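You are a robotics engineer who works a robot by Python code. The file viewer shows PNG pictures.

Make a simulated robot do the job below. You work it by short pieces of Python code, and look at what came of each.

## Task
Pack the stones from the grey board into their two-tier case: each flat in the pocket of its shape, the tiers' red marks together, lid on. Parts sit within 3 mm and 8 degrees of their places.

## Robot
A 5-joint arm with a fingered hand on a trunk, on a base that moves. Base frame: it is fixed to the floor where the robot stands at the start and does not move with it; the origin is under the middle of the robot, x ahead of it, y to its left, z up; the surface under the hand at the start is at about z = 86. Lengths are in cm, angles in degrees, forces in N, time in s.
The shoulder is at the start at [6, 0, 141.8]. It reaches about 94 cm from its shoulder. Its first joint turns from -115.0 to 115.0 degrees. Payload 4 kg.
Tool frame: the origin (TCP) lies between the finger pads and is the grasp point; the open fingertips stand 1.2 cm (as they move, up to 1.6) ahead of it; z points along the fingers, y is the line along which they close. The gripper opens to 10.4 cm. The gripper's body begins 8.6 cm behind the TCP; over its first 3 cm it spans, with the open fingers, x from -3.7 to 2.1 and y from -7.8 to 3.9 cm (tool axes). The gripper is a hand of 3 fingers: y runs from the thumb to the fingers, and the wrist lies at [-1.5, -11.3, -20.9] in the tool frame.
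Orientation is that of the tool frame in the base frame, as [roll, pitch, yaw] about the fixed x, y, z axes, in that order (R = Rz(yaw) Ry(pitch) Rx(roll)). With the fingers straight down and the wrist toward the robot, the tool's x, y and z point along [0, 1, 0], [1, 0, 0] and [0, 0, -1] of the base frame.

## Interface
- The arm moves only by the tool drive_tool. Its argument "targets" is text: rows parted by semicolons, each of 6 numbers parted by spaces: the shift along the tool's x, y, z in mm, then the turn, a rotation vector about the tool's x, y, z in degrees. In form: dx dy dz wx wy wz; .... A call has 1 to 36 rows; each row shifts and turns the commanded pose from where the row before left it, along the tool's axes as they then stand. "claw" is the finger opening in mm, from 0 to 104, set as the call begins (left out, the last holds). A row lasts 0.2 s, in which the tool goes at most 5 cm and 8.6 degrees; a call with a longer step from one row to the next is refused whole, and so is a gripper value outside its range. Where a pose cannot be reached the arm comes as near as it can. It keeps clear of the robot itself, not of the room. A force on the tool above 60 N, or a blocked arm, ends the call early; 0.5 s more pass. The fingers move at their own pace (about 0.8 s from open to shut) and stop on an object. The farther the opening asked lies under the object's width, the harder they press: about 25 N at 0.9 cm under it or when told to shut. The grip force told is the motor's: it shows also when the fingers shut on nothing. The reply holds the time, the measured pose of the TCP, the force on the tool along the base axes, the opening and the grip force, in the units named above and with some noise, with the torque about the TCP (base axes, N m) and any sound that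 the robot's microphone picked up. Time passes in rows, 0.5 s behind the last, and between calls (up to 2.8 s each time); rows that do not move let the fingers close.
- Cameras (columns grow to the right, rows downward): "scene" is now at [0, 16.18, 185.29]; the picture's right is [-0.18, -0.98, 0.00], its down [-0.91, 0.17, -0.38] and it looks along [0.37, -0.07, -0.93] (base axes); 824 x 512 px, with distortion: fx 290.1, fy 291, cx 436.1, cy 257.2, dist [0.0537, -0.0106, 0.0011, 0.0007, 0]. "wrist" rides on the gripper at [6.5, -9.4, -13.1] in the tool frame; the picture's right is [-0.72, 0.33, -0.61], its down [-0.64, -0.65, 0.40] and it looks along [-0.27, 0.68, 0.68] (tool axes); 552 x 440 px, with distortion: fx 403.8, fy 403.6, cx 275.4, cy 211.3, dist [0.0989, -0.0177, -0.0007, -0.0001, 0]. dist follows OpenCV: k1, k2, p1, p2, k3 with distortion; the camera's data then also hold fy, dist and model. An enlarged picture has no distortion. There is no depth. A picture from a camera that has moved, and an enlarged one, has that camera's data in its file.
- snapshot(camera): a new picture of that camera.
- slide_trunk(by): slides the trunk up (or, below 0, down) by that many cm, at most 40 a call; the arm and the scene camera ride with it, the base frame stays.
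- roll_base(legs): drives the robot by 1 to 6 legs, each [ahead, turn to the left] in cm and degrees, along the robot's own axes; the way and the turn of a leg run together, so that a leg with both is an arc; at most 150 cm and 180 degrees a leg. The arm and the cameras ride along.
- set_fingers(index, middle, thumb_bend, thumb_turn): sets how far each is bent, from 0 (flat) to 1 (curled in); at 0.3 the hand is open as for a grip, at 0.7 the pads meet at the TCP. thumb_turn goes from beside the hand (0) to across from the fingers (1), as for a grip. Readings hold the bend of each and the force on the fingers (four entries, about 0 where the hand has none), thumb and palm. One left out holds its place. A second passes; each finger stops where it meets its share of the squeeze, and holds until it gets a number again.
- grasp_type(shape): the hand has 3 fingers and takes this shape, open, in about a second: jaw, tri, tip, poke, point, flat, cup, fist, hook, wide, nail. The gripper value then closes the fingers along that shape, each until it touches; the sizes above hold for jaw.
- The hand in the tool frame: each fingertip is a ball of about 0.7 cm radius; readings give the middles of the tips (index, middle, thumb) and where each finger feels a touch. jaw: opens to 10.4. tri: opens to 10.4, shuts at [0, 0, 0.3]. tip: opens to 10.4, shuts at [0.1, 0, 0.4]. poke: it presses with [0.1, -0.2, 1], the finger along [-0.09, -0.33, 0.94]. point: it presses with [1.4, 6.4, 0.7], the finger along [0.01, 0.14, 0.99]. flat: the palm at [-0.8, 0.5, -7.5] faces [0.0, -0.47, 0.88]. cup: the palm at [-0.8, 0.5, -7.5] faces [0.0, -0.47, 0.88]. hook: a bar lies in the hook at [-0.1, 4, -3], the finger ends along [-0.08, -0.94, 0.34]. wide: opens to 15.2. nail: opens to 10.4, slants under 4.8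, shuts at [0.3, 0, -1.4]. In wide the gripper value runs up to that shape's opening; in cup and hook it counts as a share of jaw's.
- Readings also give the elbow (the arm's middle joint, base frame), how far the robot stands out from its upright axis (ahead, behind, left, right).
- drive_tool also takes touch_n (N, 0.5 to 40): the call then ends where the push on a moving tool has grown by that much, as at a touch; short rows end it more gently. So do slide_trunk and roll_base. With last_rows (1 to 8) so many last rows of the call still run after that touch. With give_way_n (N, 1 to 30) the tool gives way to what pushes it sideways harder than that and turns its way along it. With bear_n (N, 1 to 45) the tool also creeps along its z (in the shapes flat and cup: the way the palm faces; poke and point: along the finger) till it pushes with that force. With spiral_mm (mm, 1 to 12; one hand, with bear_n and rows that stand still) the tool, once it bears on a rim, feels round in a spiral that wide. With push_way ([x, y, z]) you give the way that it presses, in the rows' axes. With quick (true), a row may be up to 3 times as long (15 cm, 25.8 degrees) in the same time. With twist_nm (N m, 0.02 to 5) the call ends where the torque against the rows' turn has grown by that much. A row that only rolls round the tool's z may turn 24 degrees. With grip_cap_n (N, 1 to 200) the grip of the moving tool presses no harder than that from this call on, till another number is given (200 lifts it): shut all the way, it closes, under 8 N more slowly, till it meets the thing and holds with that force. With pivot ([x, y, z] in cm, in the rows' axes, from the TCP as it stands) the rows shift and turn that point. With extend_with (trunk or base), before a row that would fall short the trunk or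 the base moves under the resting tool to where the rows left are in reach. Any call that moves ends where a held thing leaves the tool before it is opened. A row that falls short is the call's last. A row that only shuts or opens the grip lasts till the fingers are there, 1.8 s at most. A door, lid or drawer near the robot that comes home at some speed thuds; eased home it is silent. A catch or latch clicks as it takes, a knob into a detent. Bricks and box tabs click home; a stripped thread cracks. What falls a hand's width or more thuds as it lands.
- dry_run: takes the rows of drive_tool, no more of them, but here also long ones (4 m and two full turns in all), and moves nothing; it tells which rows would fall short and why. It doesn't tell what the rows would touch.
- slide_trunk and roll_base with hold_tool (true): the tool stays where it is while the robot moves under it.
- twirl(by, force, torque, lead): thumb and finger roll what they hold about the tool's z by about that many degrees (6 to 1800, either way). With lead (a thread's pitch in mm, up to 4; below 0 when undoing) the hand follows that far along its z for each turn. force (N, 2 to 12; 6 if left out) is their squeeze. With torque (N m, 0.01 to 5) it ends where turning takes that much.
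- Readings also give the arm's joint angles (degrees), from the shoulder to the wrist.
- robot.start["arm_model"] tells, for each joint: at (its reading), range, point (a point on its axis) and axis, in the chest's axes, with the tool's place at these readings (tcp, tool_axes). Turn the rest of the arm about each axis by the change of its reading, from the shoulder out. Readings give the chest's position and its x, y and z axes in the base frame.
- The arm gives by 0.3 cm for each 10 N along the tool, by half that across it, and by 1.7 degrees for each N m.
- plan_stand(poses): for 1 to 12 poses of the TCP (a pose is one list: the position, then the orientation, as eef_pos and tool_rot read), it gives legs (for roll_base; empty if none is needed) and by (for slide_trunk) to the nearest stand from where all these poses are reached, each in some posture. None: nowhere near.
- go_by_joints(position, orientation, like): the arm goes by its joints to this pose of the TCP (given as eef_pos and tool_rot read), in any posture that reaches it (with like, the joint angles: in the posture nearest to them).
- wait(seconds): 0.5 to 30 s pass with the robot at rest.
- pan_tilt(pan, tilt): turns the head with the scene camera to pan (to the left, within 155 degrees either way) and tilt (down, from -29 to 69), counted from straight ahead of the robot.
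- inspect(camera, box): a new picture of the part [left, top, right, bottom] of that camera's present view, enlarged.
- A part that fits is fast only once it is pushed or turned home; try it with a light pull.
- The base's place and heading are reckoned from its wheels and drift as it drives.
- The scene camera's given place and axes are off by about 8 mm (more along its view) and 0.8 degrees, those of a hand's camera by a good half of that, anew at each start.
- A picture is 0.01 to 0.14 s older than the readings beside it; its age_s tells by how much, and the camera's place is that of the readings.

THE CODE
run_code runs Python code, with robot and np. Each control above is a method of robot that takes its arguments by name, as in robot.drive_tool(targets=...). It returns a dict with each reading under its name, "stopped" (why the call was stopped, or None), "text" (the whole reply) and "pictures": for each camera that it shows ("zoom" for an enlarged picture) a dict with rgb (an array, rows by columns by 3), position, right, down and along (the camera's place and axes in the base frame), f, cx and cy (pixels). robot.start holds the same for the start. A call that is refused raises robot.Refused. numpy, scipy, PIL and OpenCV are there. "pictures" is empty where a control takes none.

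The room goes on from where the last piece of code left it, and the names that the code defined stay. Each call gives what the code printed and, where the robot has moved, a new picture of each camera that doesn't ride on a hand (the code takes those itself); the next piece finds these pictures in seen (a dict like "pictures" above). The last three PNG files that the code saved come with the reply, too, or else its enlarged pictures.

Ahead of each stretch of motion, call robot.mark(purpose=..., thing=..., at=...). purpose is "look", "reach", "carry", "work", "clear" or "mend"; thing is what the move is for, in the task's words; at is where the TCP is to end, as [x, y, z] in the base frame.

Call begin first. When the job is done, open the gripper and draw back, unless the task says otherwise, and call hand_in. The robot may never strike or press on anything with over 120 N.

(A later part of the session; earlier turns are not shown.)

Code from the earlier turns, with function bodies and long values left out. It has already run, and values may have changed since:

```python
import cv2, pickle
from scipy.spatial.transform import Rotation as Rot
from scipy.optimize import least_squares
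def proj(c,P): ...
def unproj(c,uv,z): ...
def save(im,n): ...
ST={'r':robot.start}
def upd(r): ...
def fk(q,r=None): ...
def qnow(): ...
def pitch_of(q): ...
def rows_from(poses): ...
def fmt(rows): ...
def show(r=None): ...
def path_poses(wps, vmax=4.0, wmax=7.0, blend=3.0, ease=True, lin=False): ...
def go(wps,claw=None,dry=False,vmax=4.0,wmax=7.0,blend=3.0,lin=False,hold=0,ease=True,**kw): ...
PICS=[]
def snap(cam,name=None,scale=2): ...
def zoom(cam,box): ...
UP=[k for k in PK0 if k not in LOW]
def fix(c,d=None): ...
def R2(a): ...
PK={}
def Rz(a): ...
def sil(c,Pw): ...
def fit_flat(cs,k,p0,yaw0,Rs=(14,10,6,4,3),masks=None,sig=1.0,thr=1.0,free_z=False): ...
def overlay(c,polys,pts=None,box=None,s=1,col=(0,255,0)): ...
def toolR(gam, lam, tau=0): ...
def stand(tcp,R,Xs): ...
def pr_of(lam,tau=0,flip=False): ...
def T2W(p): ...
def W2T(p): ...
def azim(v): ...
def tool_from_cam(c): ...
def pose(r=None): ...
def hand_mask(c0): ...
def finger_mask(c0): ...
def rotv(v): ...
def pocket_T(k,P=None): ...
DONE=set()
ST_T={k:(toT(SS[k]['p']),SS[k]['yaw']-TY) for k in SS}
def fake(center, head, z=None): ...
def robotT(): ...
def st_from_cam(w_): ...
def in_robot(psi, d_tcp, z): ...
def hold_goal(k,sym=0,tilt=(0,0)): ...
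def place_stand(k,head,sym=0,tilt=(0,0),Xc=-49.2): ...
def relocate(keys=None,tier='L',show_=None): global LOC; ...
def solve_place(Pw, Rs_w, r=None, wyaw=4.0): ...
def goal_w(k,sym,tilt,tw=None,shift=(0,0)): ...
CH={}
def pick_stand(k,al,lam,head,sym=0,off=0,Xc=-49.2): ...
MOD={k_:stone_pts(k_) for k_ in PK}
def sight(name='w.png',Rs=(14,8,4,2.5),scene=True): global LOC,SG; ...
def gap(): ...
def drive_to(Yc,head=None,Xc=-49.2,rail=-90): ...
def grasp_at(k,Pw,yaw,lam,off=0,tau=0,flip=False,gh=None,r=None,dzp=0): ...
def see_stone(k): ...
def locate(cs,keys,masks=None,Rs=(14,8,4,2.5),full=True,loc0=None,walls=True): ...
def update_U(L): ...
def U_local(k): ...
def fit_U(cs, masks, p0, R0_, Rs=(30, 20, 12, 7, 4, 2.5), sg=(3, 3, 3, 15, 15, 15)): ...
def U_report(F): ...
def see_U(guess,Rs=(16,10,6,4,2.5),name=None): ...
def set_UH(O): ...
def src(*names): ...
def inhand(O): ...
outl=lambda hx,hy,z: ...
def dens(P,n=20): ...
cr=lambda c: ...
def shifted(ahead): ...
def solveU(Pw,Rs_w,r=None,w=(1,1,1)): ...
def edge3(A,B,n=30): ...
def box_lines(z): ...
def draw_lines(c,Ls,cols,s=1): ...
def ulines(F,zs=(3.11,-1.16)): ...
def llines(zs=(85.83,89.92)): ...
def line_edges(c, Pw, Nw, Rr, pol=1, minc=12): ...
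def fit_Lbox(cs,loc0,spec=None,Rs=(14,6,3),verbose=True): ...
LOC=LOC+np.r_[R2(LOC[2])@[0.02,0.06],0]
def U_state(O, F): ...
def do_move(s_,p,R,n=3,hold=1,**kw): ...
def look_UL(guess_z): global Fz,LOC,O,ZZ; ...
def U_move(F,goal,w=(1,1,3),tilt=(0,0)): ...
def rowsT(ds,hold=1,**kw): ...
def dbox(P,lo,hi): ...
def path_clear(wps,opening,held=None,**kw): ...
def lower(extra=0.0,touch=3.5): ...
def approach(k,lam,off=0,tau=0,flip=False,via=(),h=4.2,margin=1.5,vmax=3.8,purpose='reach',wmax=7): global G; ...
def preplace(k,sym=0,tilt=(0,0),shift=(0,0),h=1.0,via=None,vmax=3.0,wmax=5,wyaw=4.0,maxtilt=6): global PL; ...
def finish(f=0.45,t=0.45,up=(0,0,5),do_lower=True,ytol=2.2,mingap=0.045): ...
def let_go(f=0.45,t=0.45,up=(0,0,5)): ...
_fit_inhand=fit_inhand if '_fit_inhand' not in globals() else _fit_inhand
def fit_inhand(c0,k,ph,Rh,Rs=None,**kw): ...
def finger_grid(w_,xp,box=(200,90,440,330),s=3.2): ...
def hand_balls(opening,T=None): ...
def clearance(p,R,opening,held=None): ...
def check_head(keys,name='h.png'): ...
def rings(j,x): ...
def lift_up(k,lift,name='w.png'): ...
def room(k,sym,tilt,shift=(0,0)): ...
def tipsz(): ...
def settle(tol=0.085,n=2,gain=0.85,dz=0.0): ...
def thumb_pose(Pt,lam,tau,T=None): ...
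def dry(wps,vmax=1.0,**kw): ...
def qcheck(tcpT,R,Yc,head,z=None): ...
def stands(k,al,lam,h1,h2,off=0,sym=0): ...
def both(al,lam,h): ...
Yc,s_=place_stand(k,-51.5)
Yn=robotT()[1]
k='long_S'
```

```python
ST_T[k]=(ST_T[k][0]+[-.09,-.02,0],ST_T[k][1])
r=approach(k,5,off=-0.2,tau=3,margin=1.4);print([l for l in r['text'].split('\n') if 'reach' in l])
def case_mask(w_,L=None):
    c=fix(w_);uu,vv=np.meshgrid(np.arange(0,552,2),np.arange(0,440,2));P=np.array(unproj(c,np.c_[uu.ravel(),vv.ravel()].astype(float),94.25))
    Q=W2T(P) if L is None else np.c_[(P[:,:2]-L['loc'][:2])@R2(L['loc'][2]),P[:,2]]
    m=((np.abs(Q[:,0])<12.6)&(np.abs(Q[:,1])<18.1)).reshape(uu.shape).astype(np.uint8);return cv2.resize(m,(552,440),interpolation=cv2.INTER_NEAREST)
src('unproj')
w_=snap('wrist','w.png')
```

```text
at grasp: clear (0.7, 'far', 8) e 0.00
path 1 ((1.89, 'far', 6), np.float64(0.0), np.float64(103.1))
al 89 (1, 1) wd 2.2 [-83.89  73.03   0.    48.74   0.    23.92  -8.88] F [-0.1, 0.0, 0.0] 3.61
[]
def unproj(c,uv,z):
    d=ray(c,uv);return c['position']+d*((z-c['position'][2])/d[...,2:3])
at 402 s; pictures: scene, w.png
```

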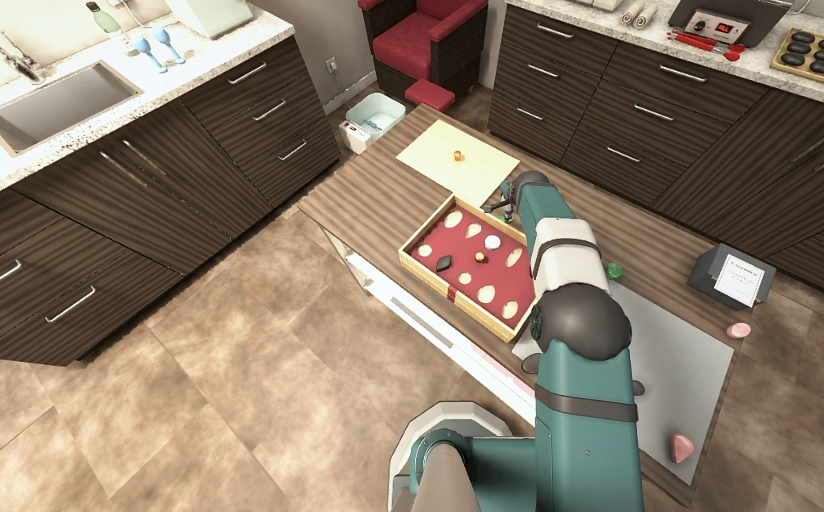

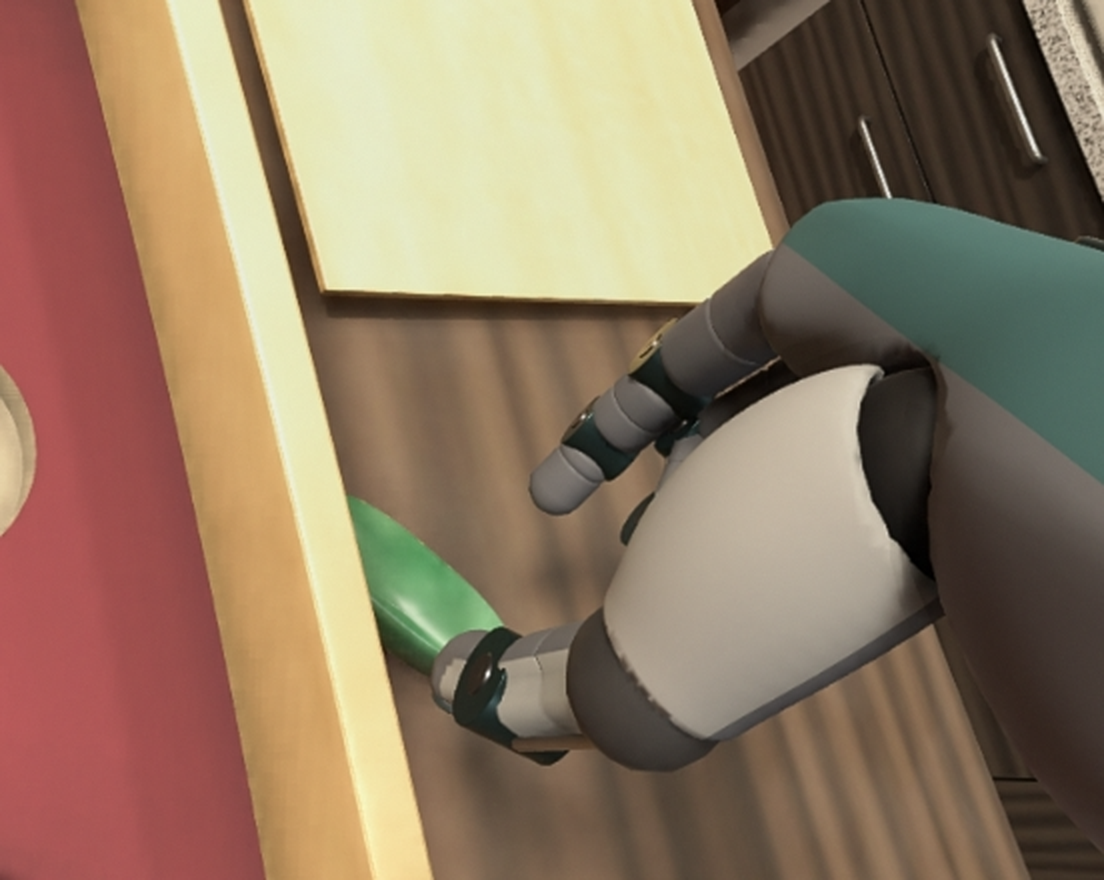

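```python
check_head(['dia_S'])
c=fix(w_);m=hand_mask(w_)|finger_mask(w_)|case_mask(w_);P0=T2W(ST_T[k][0]);y0=ST_T[k][1]+LOC[2]
o=fit_flat([c],k,P0,y0,Rs=(10,6,4,2.5,2),masks=[m],sig=0.7,thr=1.5);d_=R2(-y0)@(o[0][:2]-P0[:2]);print('along/across the stone',d_,o[0][2]-y0,o[1],len(o[3][0]))
save(overlay(c,o[2]+[sil(c,MOD[k]@Rz(y0).T+P0)],o[3][0],s=2.5,box=(120,200,330,400)),'a.png')
```

```text
seat dia_S dxyz [ 0.02  0.07 -0.18] yaw,tilt [-1.51 -1.17 -2.92] (90, 97) [(array([ 0.02,  0.01, -0.  , -0.06]), (334, 370))]
along/across the stone [0.07 0.13] -0.48017503891662017 31 31
at 402 s; pictures: h.png, a.png
```

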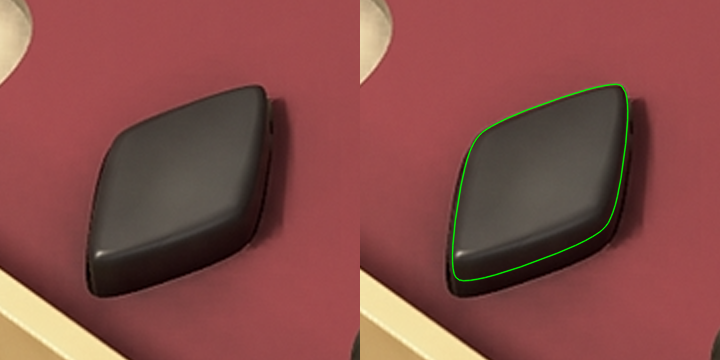

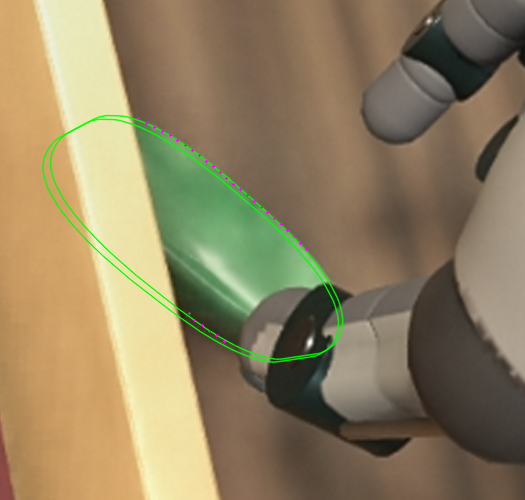

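```python
P=np.array([*o[0][:2],P0[2]-0.05]);yw=o[0][2]
g=grasp_at(k,P,yw,G['lam'],G['off'],G['tau'],False,gh=1.33,r=st_from_cam(w_));G.update(g)
pt_,Rt=tool_from_cam(w_);d=g['tp']-pt_;p,_=pose();q=qnow();print(d)
ps,qs,e=path_poses([(p+[d[0],d[1],d[2]+2.0],g['pi'],g['ro']),(p+d,g['pi'],g['ro'])],1.2,7,1,True,True);ps[0]=(p,fk(q)[1])
r=upd(robot.drive_tool(targets=fmt(rows_from(ps)+[np.zeros(6)]),touch_n=4));print(r['stopped'],r['contact_force'],r['finger forces'],r.get('touch'))
w0=snap('wrist','a.png',1);pt_,Rt=tool_from_cam(w0);print('to go',Rt.T@(g['tp']-pt_))
if not r['stopped'] and np.linalg.norm(g['tp']-pt_)<0.35:
    r=upd(robot.drive_tool(targets='0 0 0 0 0 0',claw=0,grip_cap_n=11));print('closed',r['gripper_width'],r['finger forces'],r.get('touch'),r['contact_force'])
    HOLD=dict(k=k,p=Rt.T@(P-pt_),R=Rt.T@Rz(yw),pi=g['pi'],ro=g['ro'],wd=g['wd']);HOLD['p'][1]+=(r['fingertips'][0][1]+r['fingertips'][2][1])/2+0.14
    if r['gripper_width']>1.3: lift_up(k,((0,0,2.5),(0,0,10.3)));print(HOLD['p'],ST['r']['fingertips'])
```

```text
[-0.02  0.12 -4.18]
None [0.0, 0.2, 1.0] [0.3, 0.1, 0.0, 0.0, 0.0, 0.1] [[0.28, 2.71, 1.11], None, None]
to go [-0.05  0.06 -0.05]
closed 2.04 [9.5, 0.1, 0.0, 0.0, 9.4, 0.0] [[0.11, 1.26, 0.34], None, [-0.03, -0.96, 0.25]] [0.5, 0.0, 0.5]
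lift path ((1.23, 'far', 8), np.float64(0.0), np.float64(52.5))
shift on lifting [-0.08  0.01  0.09 -0.24 -0.5   1.98] (82, 83) 2.03 [9.4, 0.0, 0.0, 0.1, 9.3, 0.0]
[0.37 0.26 1.51] [[0.14, 1.71, 0.34], [-0.79, -0.28, -5.71], [0.06, -1.44, 0.28]]
at 408 s; pictures: scene, a.png, w.png
```

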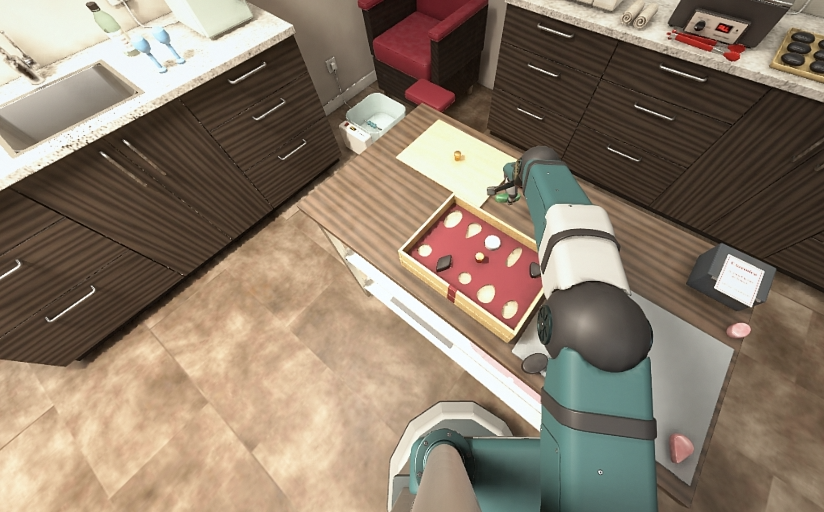

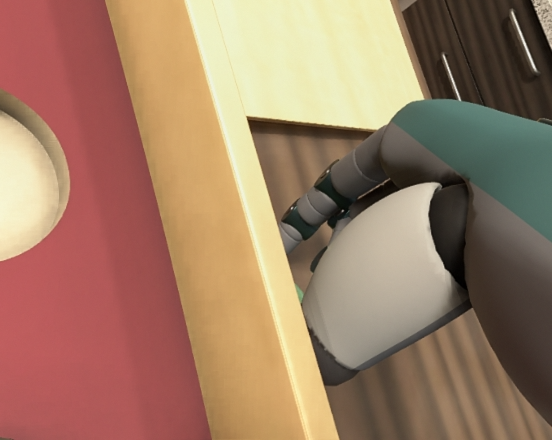

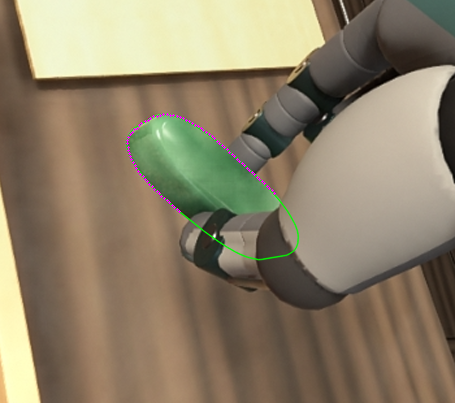

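```python
T=np.array(ST['r']['fingertips']);pv=(T[0]+T[2])/2;ax=(T[0]-T[2]);ax/=np.linalg.norm(ax);print(pv,ax)
def pivoted(H,ang): Q=rotv(np.array([0,1.,0])*ang);return dict(H,p=pv+Q@(H['p']-pv),R=Q@H['R'])
H1=dict(HOLD);H2=pivoted(H1,32);pi2,ro2,_=pr_of(37,3);H2.update(pi=pi2,ro=ro2)
HOLD=H2;Yc,s_=place_stand(k,-50);tp,R=hold_goal(k);print(Yc,s_,qcheck(tp,R,Yc,-50),room(k,0,(0,0)),azim(R[:,1]));HOLD=H1
wps=[(in_robot(44,60,99.3),pi2,ro2)];print(path_clear(wps,None,k))
ps,qs,e=path_poses(wps,3,5);print(robot.dry_run(targets=fmt(rows_from(ps)))['text'][:80],qs[-1])
```

```text
[0.1  0.14 0.31] [0.03 1.   0.02]
-57.441856124256724 (np.float64(47.955183455237254), np.float64(60.37949352280118), np.float64(-62.03812278297059), np.float64(42.03740541408828)) (array([-98.,  60.,  71.,   0., -53.]), np.float64(0.0)) ((1.57, 'far', 22), 'low end -0.10', 'centre -0.10') 87.81389757113755
((1.95, 'far', 71), np.float64(0.0), np.float64(112.7))
every row is in reach
fingertips at the last pose, as now bent (base frame): [[5 [-97.22  32.82   0.   112.72   0.   -13.59 -53.91]
at 408 s; pictures: scene
```

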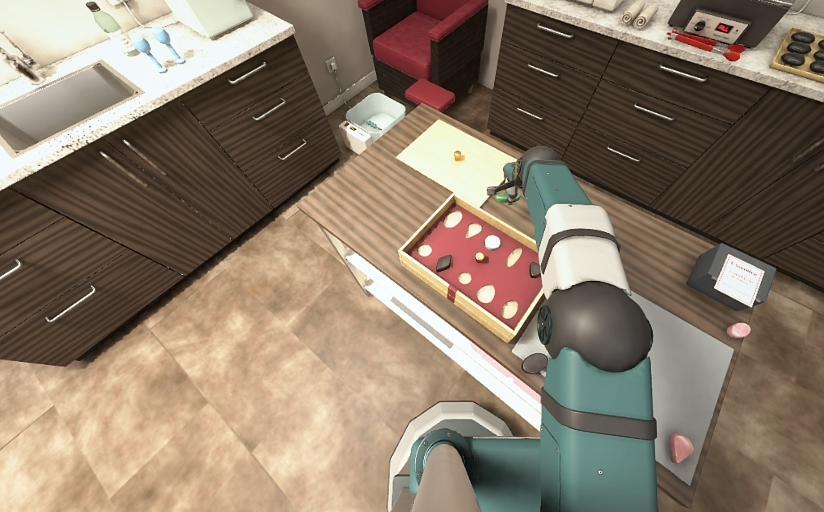

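```python
wps=[(in_robot(45,68,99.3),pi2,ro2)];print(path_clear(wps,None,k))
r=go(wps,vmax=3,wmax=5);print(r['gripper_width'],r['finger forces'])
w2_=snap('wrist');(ph,Rh),x,poly,e,n=fit_inhand(w2_,k,HOLD['p'],HOLD['R']);print(x,n);HOLD.update(p=ph,R=Rh)
H1=dict(HOLD);H2=pivoted(H1,32-x[4]);H2.update(pi=pi2,ro=ro2);HOLD=H2;Yc,s_=place_stand(k,-50);HOLD=H1;print(Yc)
drive_to(Yc,-50);relocate(tier='U',show_='loc.png')
w2_=snap('wrist');(ph,Rh),x,poly,e,n=fit_inhand(w2_,k,HOLD['p'],HOLD['R']);print(x,n);HOLD.update(p=ph,R=Rh);save(overlay(w2_,[poly],e,s=1.5),'w.png')
```

```text
((1.95, 'far', 71), np.float64(0.0), np.float64(94.3))
2.04 [9.1, 0.1, 0.0, 0.0, 9.1, 0.0]
[-0.04 -0.03  0.05 -0.38  0.48 -1.45] (81, 83)
-60.83871942444453
legs [[0.0, -38.6], [27.0, 0.0], [0.0, 40.0]]
base [-49.75 -59.7  -49.62] None [] grip 2.03
relocate [-0.67  0.84  0.25] (461, 482) [-0.01  0.02 -0.07]
robot [-49.41 -60.38 -49.87]
[ 0.05  0.02  0.   -0.29 -0.31 -0.15] (82, 82)
at 416 s; pictures: scene, loc.png, w.png
```

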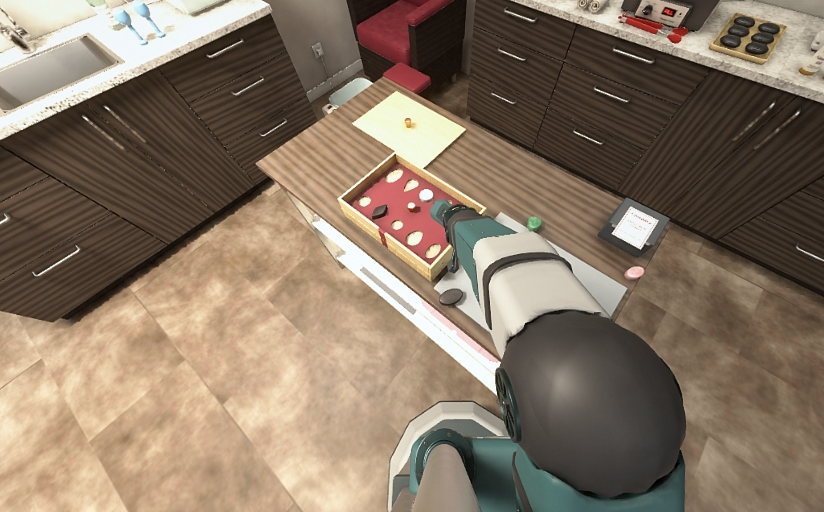

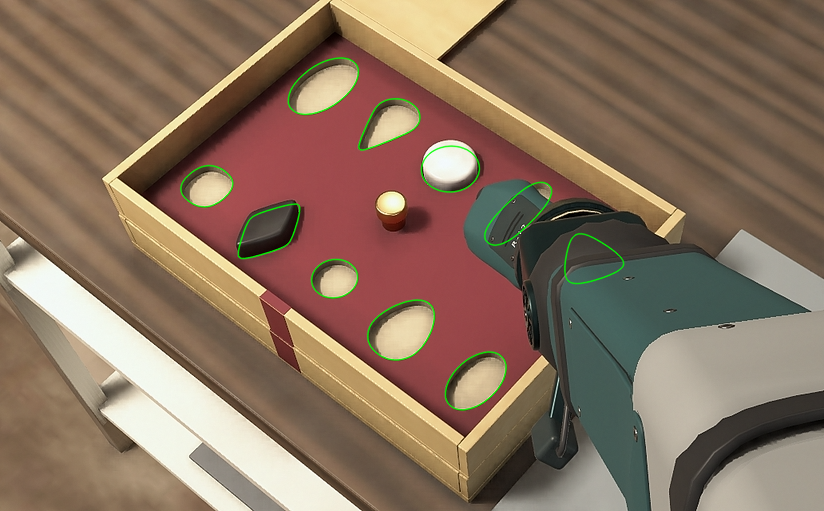

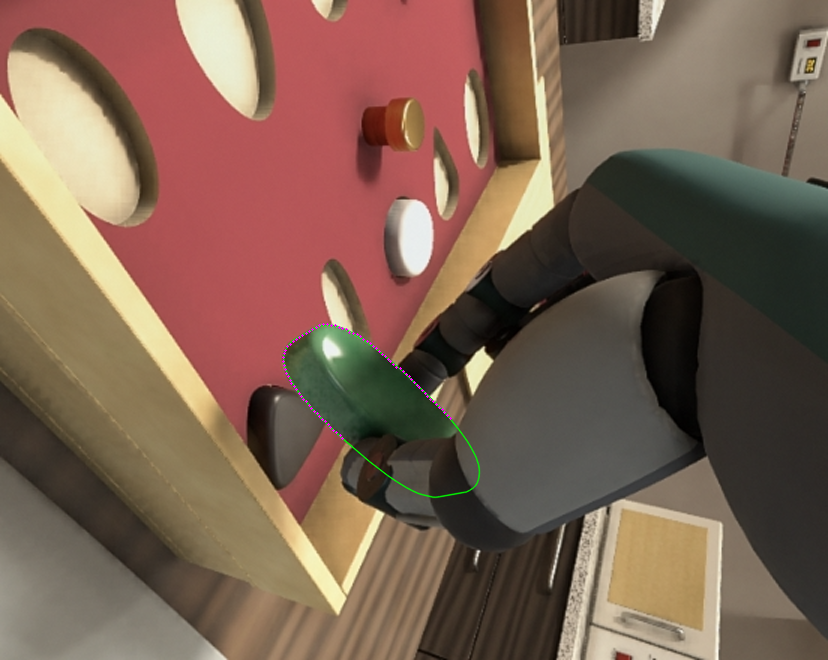

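```python
H1=dict(HOLD)
def flat_angle(H):
    R=toolR(0,37,3);return least_squares(lambda a_:(R@pivoted(H,a_[0])['R'])[2,0],[32]).x[0]
ang=flat_angle(H1);H2=pivoted(H1,ang);H2.update(pi=pi2,ro=ro2);HOLD=H2
Pw,Rs=goal_w(k,0,(0,0),None,(-3.4,0));s_=solve_place(Pw,Rs);print(ang,s_['er'],s_['q'],s_['e']);HOLD=H1
R=s_['R'];Pv=s_['tp']+R@pv;path=[]
for a_ in np.linspace(0,ang,9):
    H=pivoted(H1,a_);S_=(MOD[k]@H['R'].T+H['p']-pv)@R.T;S_=S_[(S_@Rz(LOC[2]))[:,0]<-2.2];j=S_[:,2].argmin();path.append([(S_[j]@Rz(LOC[2]))[0],-S_[j,2]])
path=np.array(path);print(path.round(2).tolist())
dx=np.polyval(np.polyfit(path[:,1],path[:,0],2),path[:,1]);dx=-(dx-dx[-1])*0.8
TP=[s_['tp']+Rz(LOC[2])@[x_,0,z_-path[-1,1]] for x_,z_ in zip(dx,path[:,1])]
p,_=pose();wps=[(np.r_[TP[0][:2],max(TP[0][2]+3.5,98)],s_['pi'],s_['ro']),(TP[0]+[0,0,0.5],s_['pi'],s_['ro'])];print(path_clear(wps,None,k,blend=1.5),clearance(TP[-1],R,None))
print(dry(wps,3))
```

```text
32.226286360470034 [0.85 1.28 0.1 ] [-100.99   60.24    0.     71.53    0.     -0.47  -51.07] 3.509147863869517e-14
[[-2.34, 2.73], [-2.53, 2.56], [-2.7, 2.37], [-2.86, 2.18], [-2.83, 1.97], [-2.96, 1.77], [-3.07, 1.56], [-3.16, 1.34], [-2.4, 1.14]]
((2.76, 'knob', 2), np.float64(0.0), np.float64(92.2)) (1.42, 'knob', 3)
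(array([-101.2,   57.6,    0. ,   72.9,    0. ,    0.8,  -51.1]), 'every row is in reach')
at 416 s; pictures: scene
```

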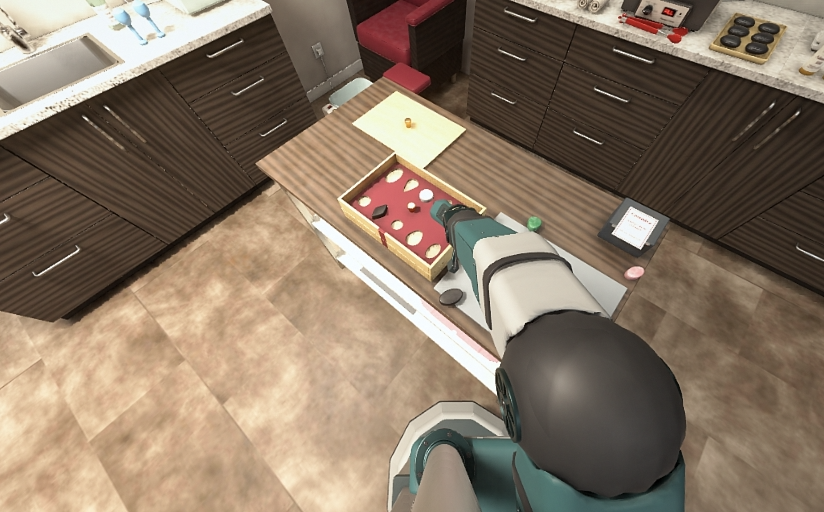

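```python
dx=np.linspace(-0.7,0,9);TP=[s_['tp']+Rz(LOC[2])@[x_,0,z_-path[-1,1]] for x_,z_ in zip(dx,path[:,1])]
wps=[(np.r_[TP[0][:2],max(TP[0][2]+3.5,98)],s_['pi'],s_['ro']),(TP[0]+[0,0,0.5],s_['pi'],s_['ro'])]
r=go(wps,vmax=2.5,wmax=5,blend=1.5,hold=1);print(r['contact_force'],r['finger forces'])
w_=snap('wrist');(ph,Rh),x,poly,e,n=fit_inhand(w_,k,HOLD['p'],HOLD['R']);print(x,n);HOLD.update(p=ph,R=Rh)
c=fix(w_);m=hand_mask(w_)|finger_mask(w_);cv2.fillConvexPoly(m,np.round(poly).astype(np.int32),1);L=locate([c],UP,[m]);print(L['x'],L['n'])
pt_,Rt=tool_from_cam(w_);low=(pt_+(MOD[k]@Rh.T+ph)@Rt.T)[:,2].min()-L['tw'](np.array([[1,-7,91.14]]))[0,2];print('low end over lining',low,W2T(pt_))
save(overlay(c,[poly]+[proj(c,L['tw'](pocket_T(j))) for j in (k,'circ_M')],e,s=1.5),'a.png')
if 0.15<low<0.9 and n[0]>.85*n[1]:
    r=rowsT([[0,0,-low*.6],[0,0,-low*.4]]+[[0.7/6,0,-(path[0,1]-path[-1,1]+.05)/6]]*6,touch_n=6);show();print(r.get('touch'));snap('wrist','w.png',2)
```

```text
[0.5, 0.4, -1.1] [8.7, 0.0, 0.0, 0.0, 8.7, 0.0]
[-0.04 -0.03  0.03 -0.4   1.05  0.82] (80, 83)
[ 0.14  0.12  0.06  0.12  0.11 -0.  ] (207, 208)
low end over lining 0.575382496653134 [ 2.96 -7.03 94.82]
stopped None | time_s 419.8 | eef_pos [57.41, 10.97, 92.77] | tool_rot [-178.6, 35.9, -175.0] | contact_force [-0.5, -1.1, 3.1] | moment [0.0, 0.05, 0.06] | gripper_width 2.04 | grip_force 11.1 | bend [0.63, 1.0, 0.64, 1.0] | finger forces [9.4, 0.0, 0.1, 0.0, 9.7, 0.0] | fingertips [[0.11, 1.59, 0.28], [-0.86, -0.25, -5.92], [0.13, -1.5, 0.34]] | joint angles [-101.0, 60.2, 0.0, 71.8, 0.0, -0.8, -51.3] | robot x, y, heading [9.22, -46.07, -45.3] | chest position [9.09, -46.31, 117.96] | stands out [28.6, 28.6, 77.0, 32.6] | 
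[[0.08, 1.19, 0.36], None, [0.14, -0.92, 0.13]]
at 420 s; pictures: scene, a.png, w.png
```

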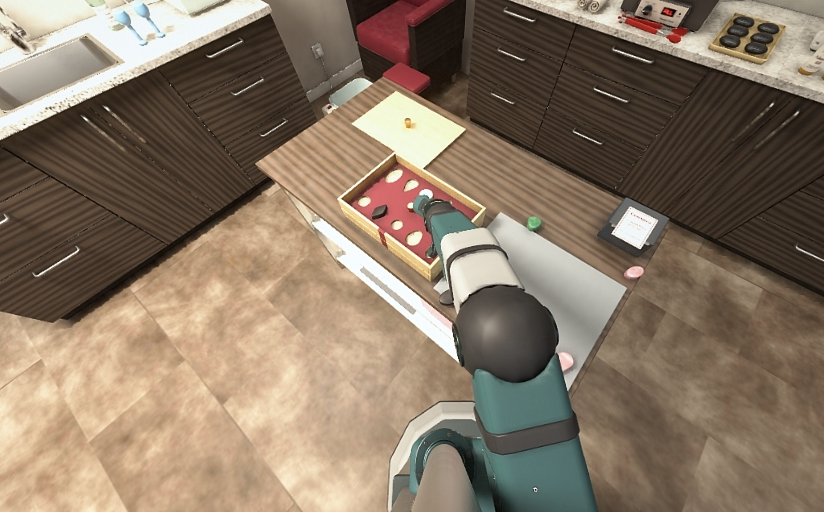

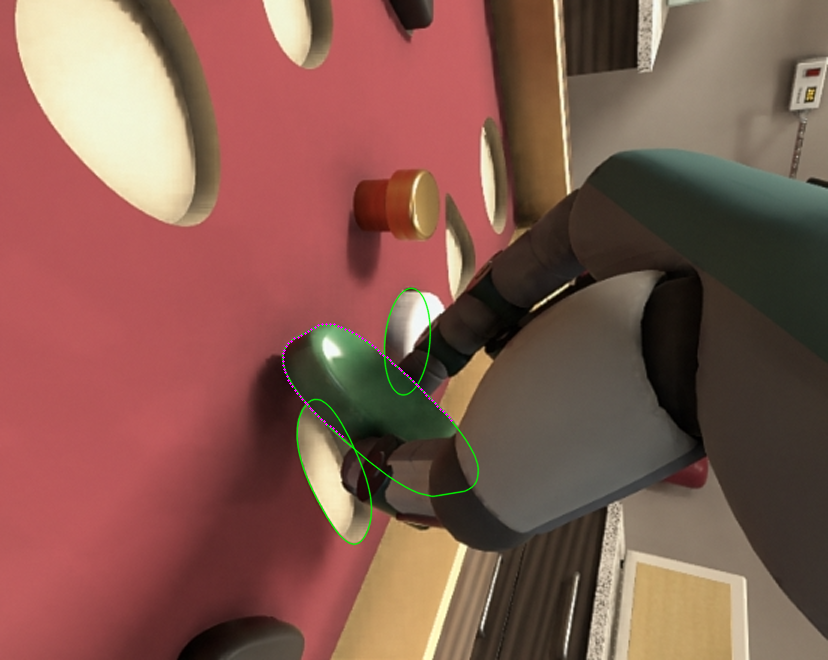

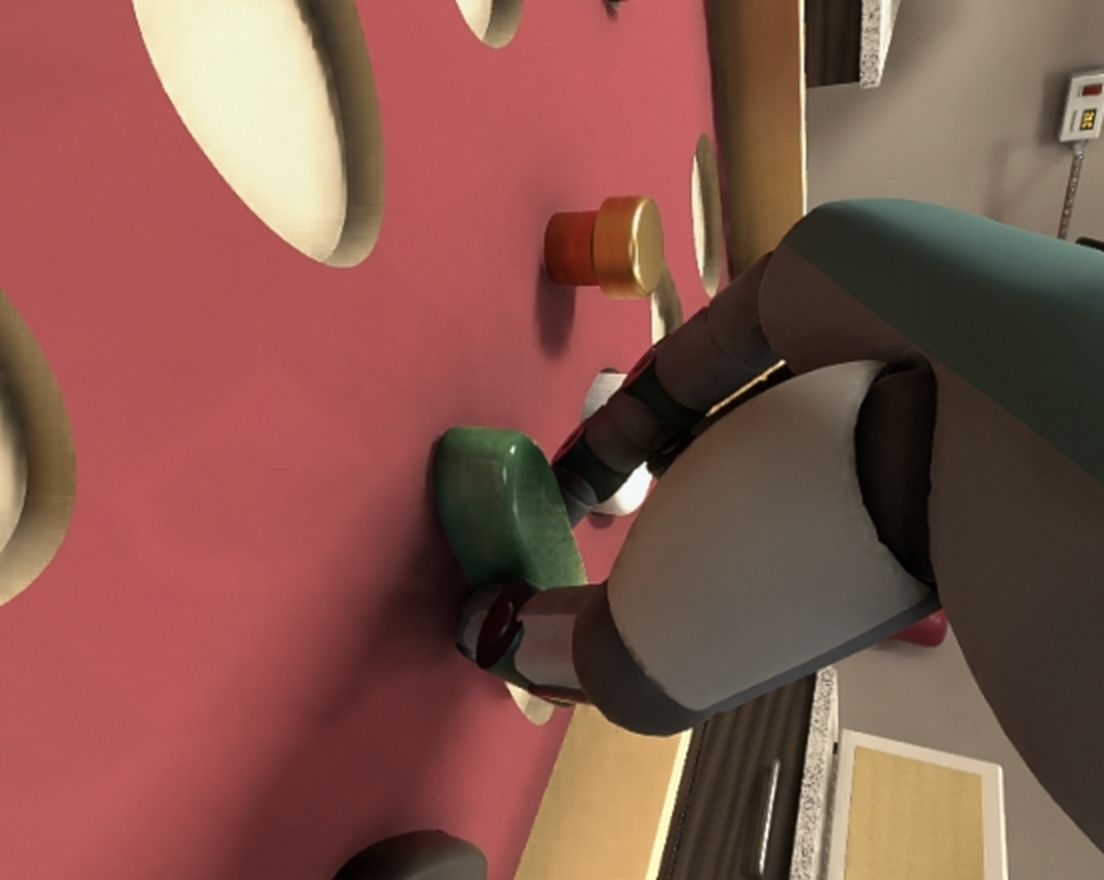

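```python
w_=PICS[-1];H1=dict(HOLD);c=fix(w_);pt_,Rt=tool_from_cam(w_);out=[]
L=locate([c],UP,[hand_mask(w_)|finger_mask(w_)]);zl=L['tw'](np.array([[1,-7,91.14]]))[0,2];print(L['x'],L['n'])
for a_ in (20,24,28,32):
    H=pivoted(H1,a_);o=_fit_inhand(w_,k,H['p'],H['R'],sig_t=(.2,.1,.15),sig_r=(2,6,4));(ph,Rh),x,poly,e,n=o;out.append(o)
    print(a_,x,n,'tilt',Rot.from_matrix(Rz(-LOC[2])@Rt@Rh).as_rotvec(degrees=True),'low',(pt_+(MOD[k]@Rh.T+ph)@Rt.T)[:,2].min()-zl,'centre',W2T(pt_+Rt@ph))
o=max(out,key=lambda o:o[4][0]);save(overlay(c,[o[2]],o[3],s=3,box=(180,180,340,380)),'a.png');print('tips',(pt_+np.array(ST['r']['fingertips'])@Rt.T)[:,2]-zl)
```

```text
[ 0.16  0.1   0.11  0.19 -0.05  0.02] (123, 126)
20 [ 0.08 -0.03  0.14  0.02  9.87 -0.57] (85, 92) tilt [ 0.45 -0.36  0.85] low 0.08917419521603165 centre [ 3.53 -7.08 91.45]
24 [ 0.06 -0.03  0.15  0.06  6.36  0.  ] (91, 93) tilt [0.46 0.13 1.31] low 0.10421625096658715 centre [ 3.5  -7.08 91.45]
28 [ 0.04 -0.03  0.15  0.01  2.53  0.32] (86, 93) tilt [0.42 0.29 1.51] low 0.09846198688455843 centre [ 3.49 -7.09 91.46]
32 [ 0.01 -0.03  0.15  0.02 -1.06  0.93] (85, 93) tilt [0.45 0.71 2.  ] low 0.07677046690852762 centre [ 3.46 -7.09 91.46]
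tips [1.09 6.72 1.1 ]
at 420 s; pictures: a.png
```

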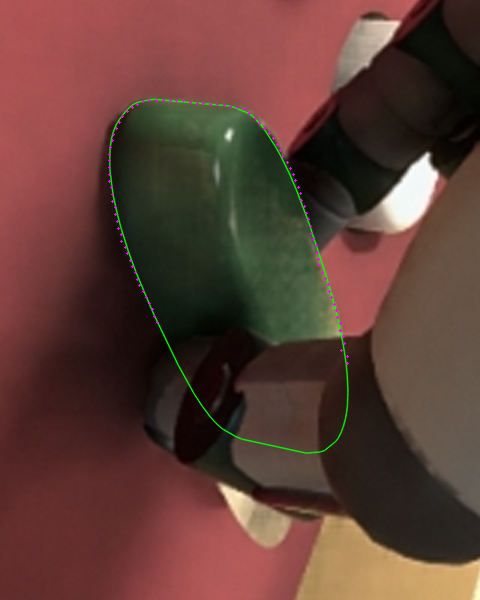

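```python
(ph,Rh)=out[1][0];HOLD.update(p=ph,R=Rh,pi=pi2,ro=ro2)
PL=dict(k=k,sym=0,tilt=(0,0),shift=(0,0),wyaw=4.0)
Pw,Rs=goal_w(k,0,(0,0),L['tw']);s_=solve_place(Pw+[0,0,0.6],Rs,st_from_cam(w_));d=s_['tp']-pt_;print(d,s_['er'],s_['q'])
p,_=pose();q=qnow();wps=[(p+[0,0,0.6],pitch_of(q),q[6]),(p+d,s_['pi'],s_['ro'])];print(path_clear(wps,None,k,blend=.5,lin=True))
ps,qs,e=path_poses(wps,0.9,2,0.5,True,True);ps[0]=(p,fk(q)[1])
r=upd(robot.drive_tool(targets=fmt(rows_from(ps)+[np.zeros(6)]*2)));print(r['contact_force'],r['finger forces'])
sight(scene=False);print(tipsz())
```

```text
[3.33 0.5  0.49] [-0.08 -0.11 -0.01] [-99.23  63.78   0.    63.33   0.     4.42 -52.15]
((1.73, 'far', 22), np.float64(0.0), np.float64(70.6))
[0.4, -0.2, 0.2] [9.3, 0.0, 0.0, 0.0, 9.1, 0.0]
in hand [-0.15 -0.06 -0.04 -0.12 -4.74  1.88] (86, 94)  | tier [ 0.02  0.27  0.14  0.11 -0.11 -0.  ] (163, 170)
OFFSET (table axes) [-0.01 -0.05  0.27] tilt x,y, yaw [-0.42 -4.8   1.82]
[1.28 6.91 1.32]
at 422 s; pictures: scene, w.png
```

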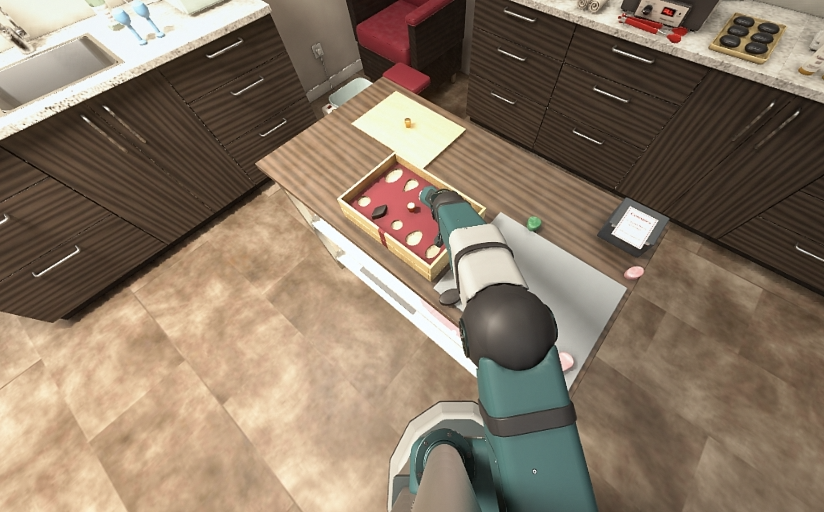

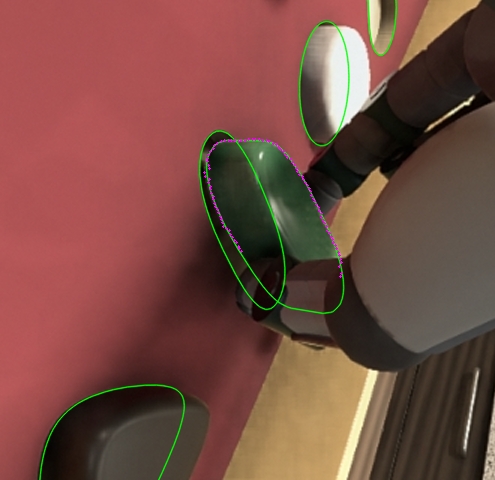

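```python
def two_zooms(name='z.png'):
    k=PL['k'];zw=fix(zoom('wrist',[170,190,330,350]));S=snap('scene');u,v=proj(fix(S),SG['sw']);zs=fix(zoom('scene',[u-24,v-20,u+36,v+18]))
    Pst=(MOD[k]@HOLD['R'].T+HOLD['p'])@SG['R'].T+SG['p'];br=lambda c:dict(c,rgb=np.clip(255*(c['rgb']/255.)**.65,0,255).astype(np.uint8))
    a_=np.hstack([overlay(br(zw),[],s=1.3),overlay(br(zw),[sil(zw,Pst),proj(zw,SG['L']['tw'](pocket_T(k)))],s=1.3)]);save(a_,name);save(overlay(zs,[sil(zs,Pst),proj(zs,SG['L']['tw'](pocket_T(k)))]),'z2.png')
two_zooms()
```

```text
at 422 s; pictures: z.png, z2.png
```

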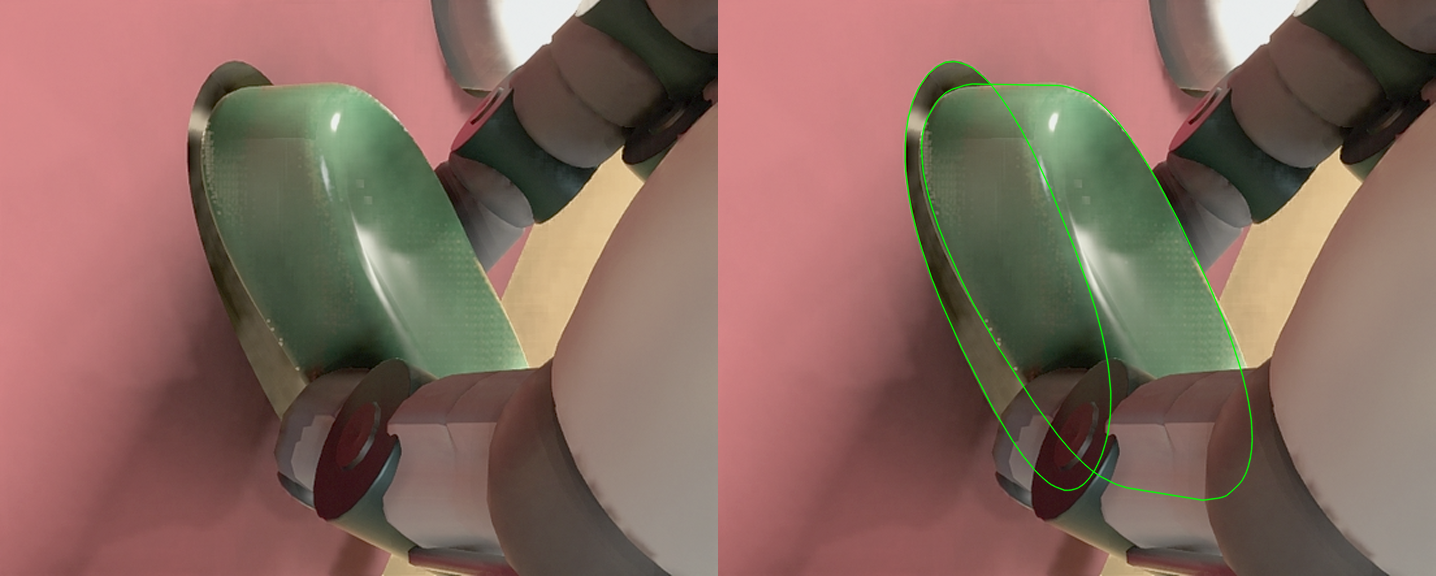

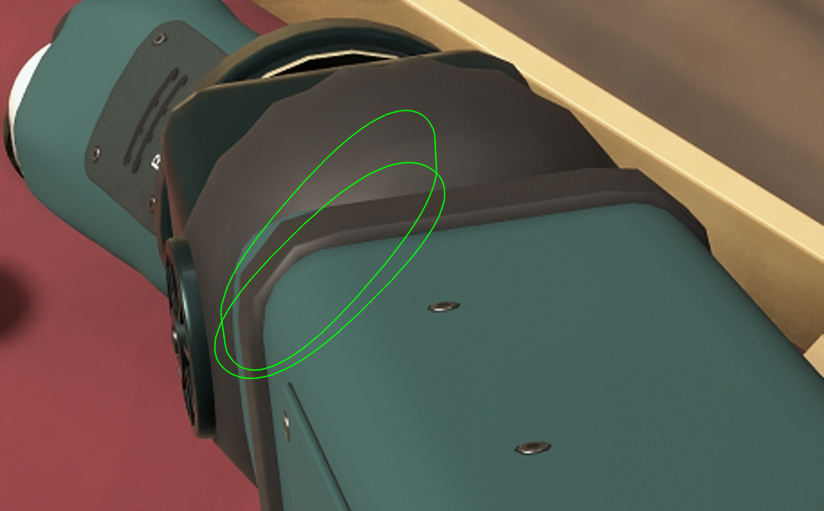

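```python
PL.update(tilt=(0,-4.5),shift=(0.04,0.0),wyaw=2.0)
lower(extra=0.04);sight(name='a.png',scene=False);print('gap',gap(),tipsz(),ST['r'].get('touch'))
two_zooms()
```

```text
move [ 0.07  0.03 -0.17] to depth -0.11 er [0.66 0.92 0.3 ] clear (3.42, 'knob', 3)
stop: None F [0.4, -0.6, 0.2] [9.3, 0.0, 0.0, 0.0, 9.3, 0.0]
in hand [-0.11 -0.01  0.01 -0.19 -0.04  1.7 ] (81, 94)  | tier [ 0.11  0.03 -0.28  0.38  0.13  0.04] (164, 167)
OFFSET (table axes) [-0.03 -0.09  0.14] tilt x,y, yaw [ 0.79 -3.57  1.86]
gap -0.025642718256758408 [1.18 6.84 1.15] [[0.11, 1.12, 0.3], None, [0.15, -0.99, 0.21]]
at 423 s; pictures: scene, a.png, z.png, z2.png
```

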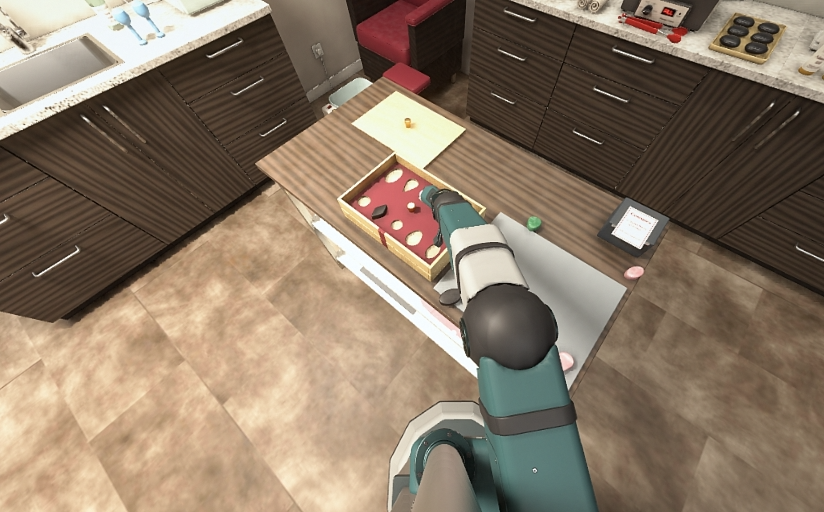

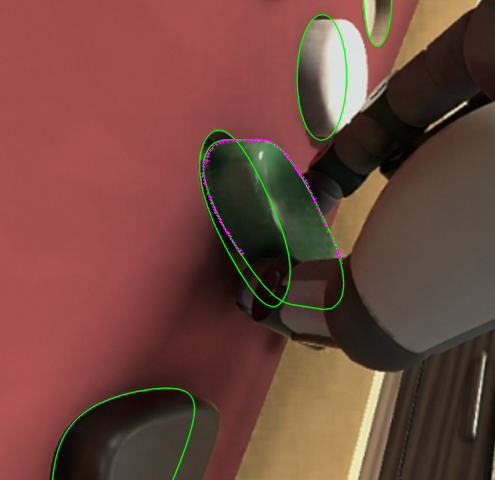

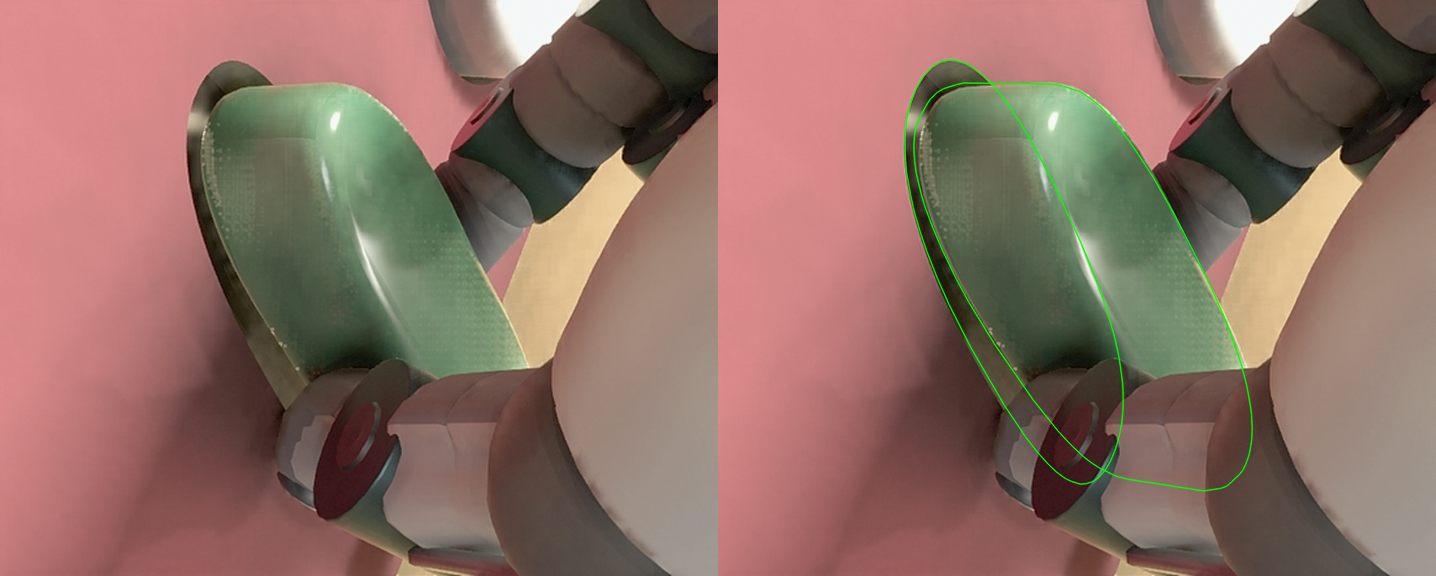

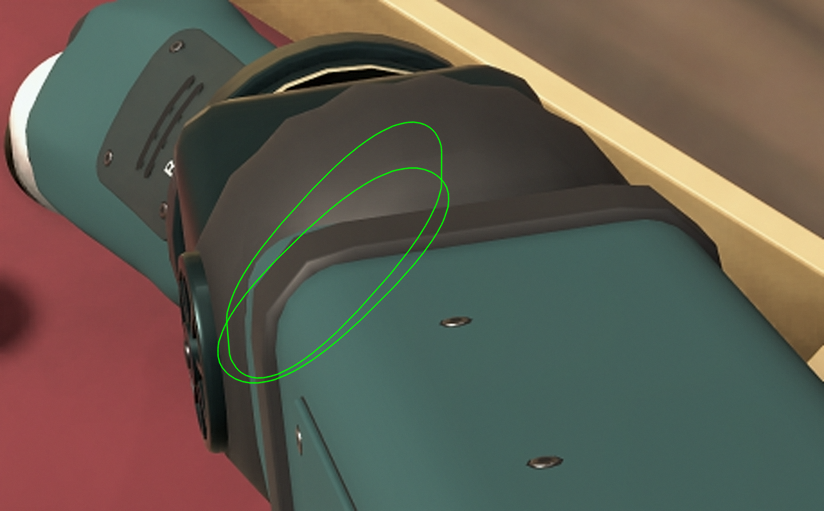

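```python
let_go(f=0.42,t=0.42,up=(0,0,5.5))
```

```text
tips [ 1.59 -0.25 -1.5 ] open to 25 side 0.19
F [-0.1, 0.4, -0.2] 2.72 [0.0, 0.1, 0.0, 0.0, 0.1, 0.0]
seat long_S dxyz [-0.    0.01  0.11] yaw,tilt [-0.93 -0.2  -0.06] (73, 73) [(array([-0.02, -0.19,  0.39,  0.1 ]), (212, 220))]
DONE 12
at 425 s; pictures: scene, w.png
```

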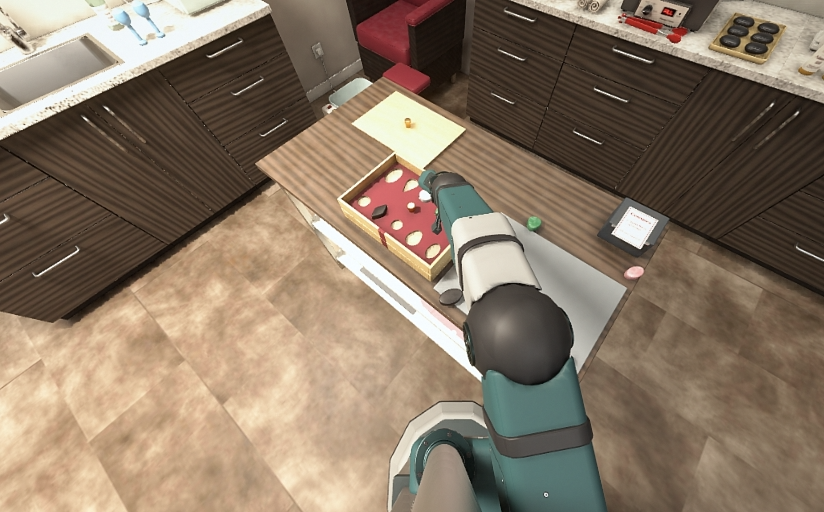

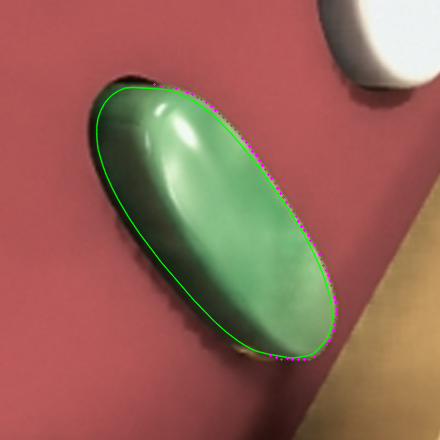

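```python
k='oval_S';SHAPE='jaw';CH.clear()
S=snap('scene');u,v=proj(fix(S),T2W(ST_T[k][0]));z_=fix(zoom('scene',[u-70,v-75,u+50,v+35]))
def topT(c,z,x0,x1,y0,y1,s=25):
    xs=x1-(np.arange(int((x1-x0)*s))+.5)/s;ys=y1-(np.arange(int((y1-y0)*s))+.5)/s;X,Y=np.meshgrid(xs,ys,indexing='ij');P=T2W(np.stack([X,Y,np.full_like(X,z)],-1))
    uv=proj(c,P).astype(np.float32);im=cv2.remap(np.ascontiguousarray(c['rgb']),uv[...,0],uv[...,1],cv2.INTER_CUBIC)
    for x in range(int(np.ceil(x0/2))*2,int(x1),2):
        for y in range(int(np.ceil(y0/2))*2,int(y1),2):
            u=(int((y1-y)*s),int((x1-x)*s));cv2.circle(im,u,1,(0,255,0),-1)
            if x%4==0 and y%4==0: cv2.putText(im,'%d,%d'%(x,y),(u[0]+2,u[1]-2),0,.35,(255,255,0),1,cv2.LINE_AA)
    return im
save(topT(z_,85.83,14,38,-68,-44,32),'t.png');see_stone(k)
for lam in (-5,-8,-11):
    Yc,s_=pick_stand(k,1.9,lam,-90);g=grasp_at(k,T2W(ST_T[k][0]),ST_T[k][1]+LOC[2],lam,r=fake((-49.2,Yc),-90));print(lam,round(Yc,1),np.round(s_),g['al'],g['dev'],g['q'][3],clearance(g['tp'],g['R'],g['wd']+1.2),clearance(g['tp']+[0,0,4],g['R'],g['wd']+1.2))
```

```text
head view oval_S [-0.02 -0.21  0.  ] 0.1 89
-5 -32.0 [-18.  65. -38.  53.] 0.0939809870523618 (0, 0) 50.32504675094839 (0.82, 'disp', 1) (0.82, 'disp', 1)
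-8 -37.6 [-14.  64. -44.  52.] 0.08861931030125447 (0, 0) 57.81484352359752 (0.86, 'disp', 1) (0.86, 'disp', 1)
-11 -42.9 [-10.  62. -49.  52.] 0.08767395214201201 (0, 0) 62.871682211784666 (0.91, 'disp', 1) (0.91, 'disp', 1)
at 425 s; pictures: t.png
```

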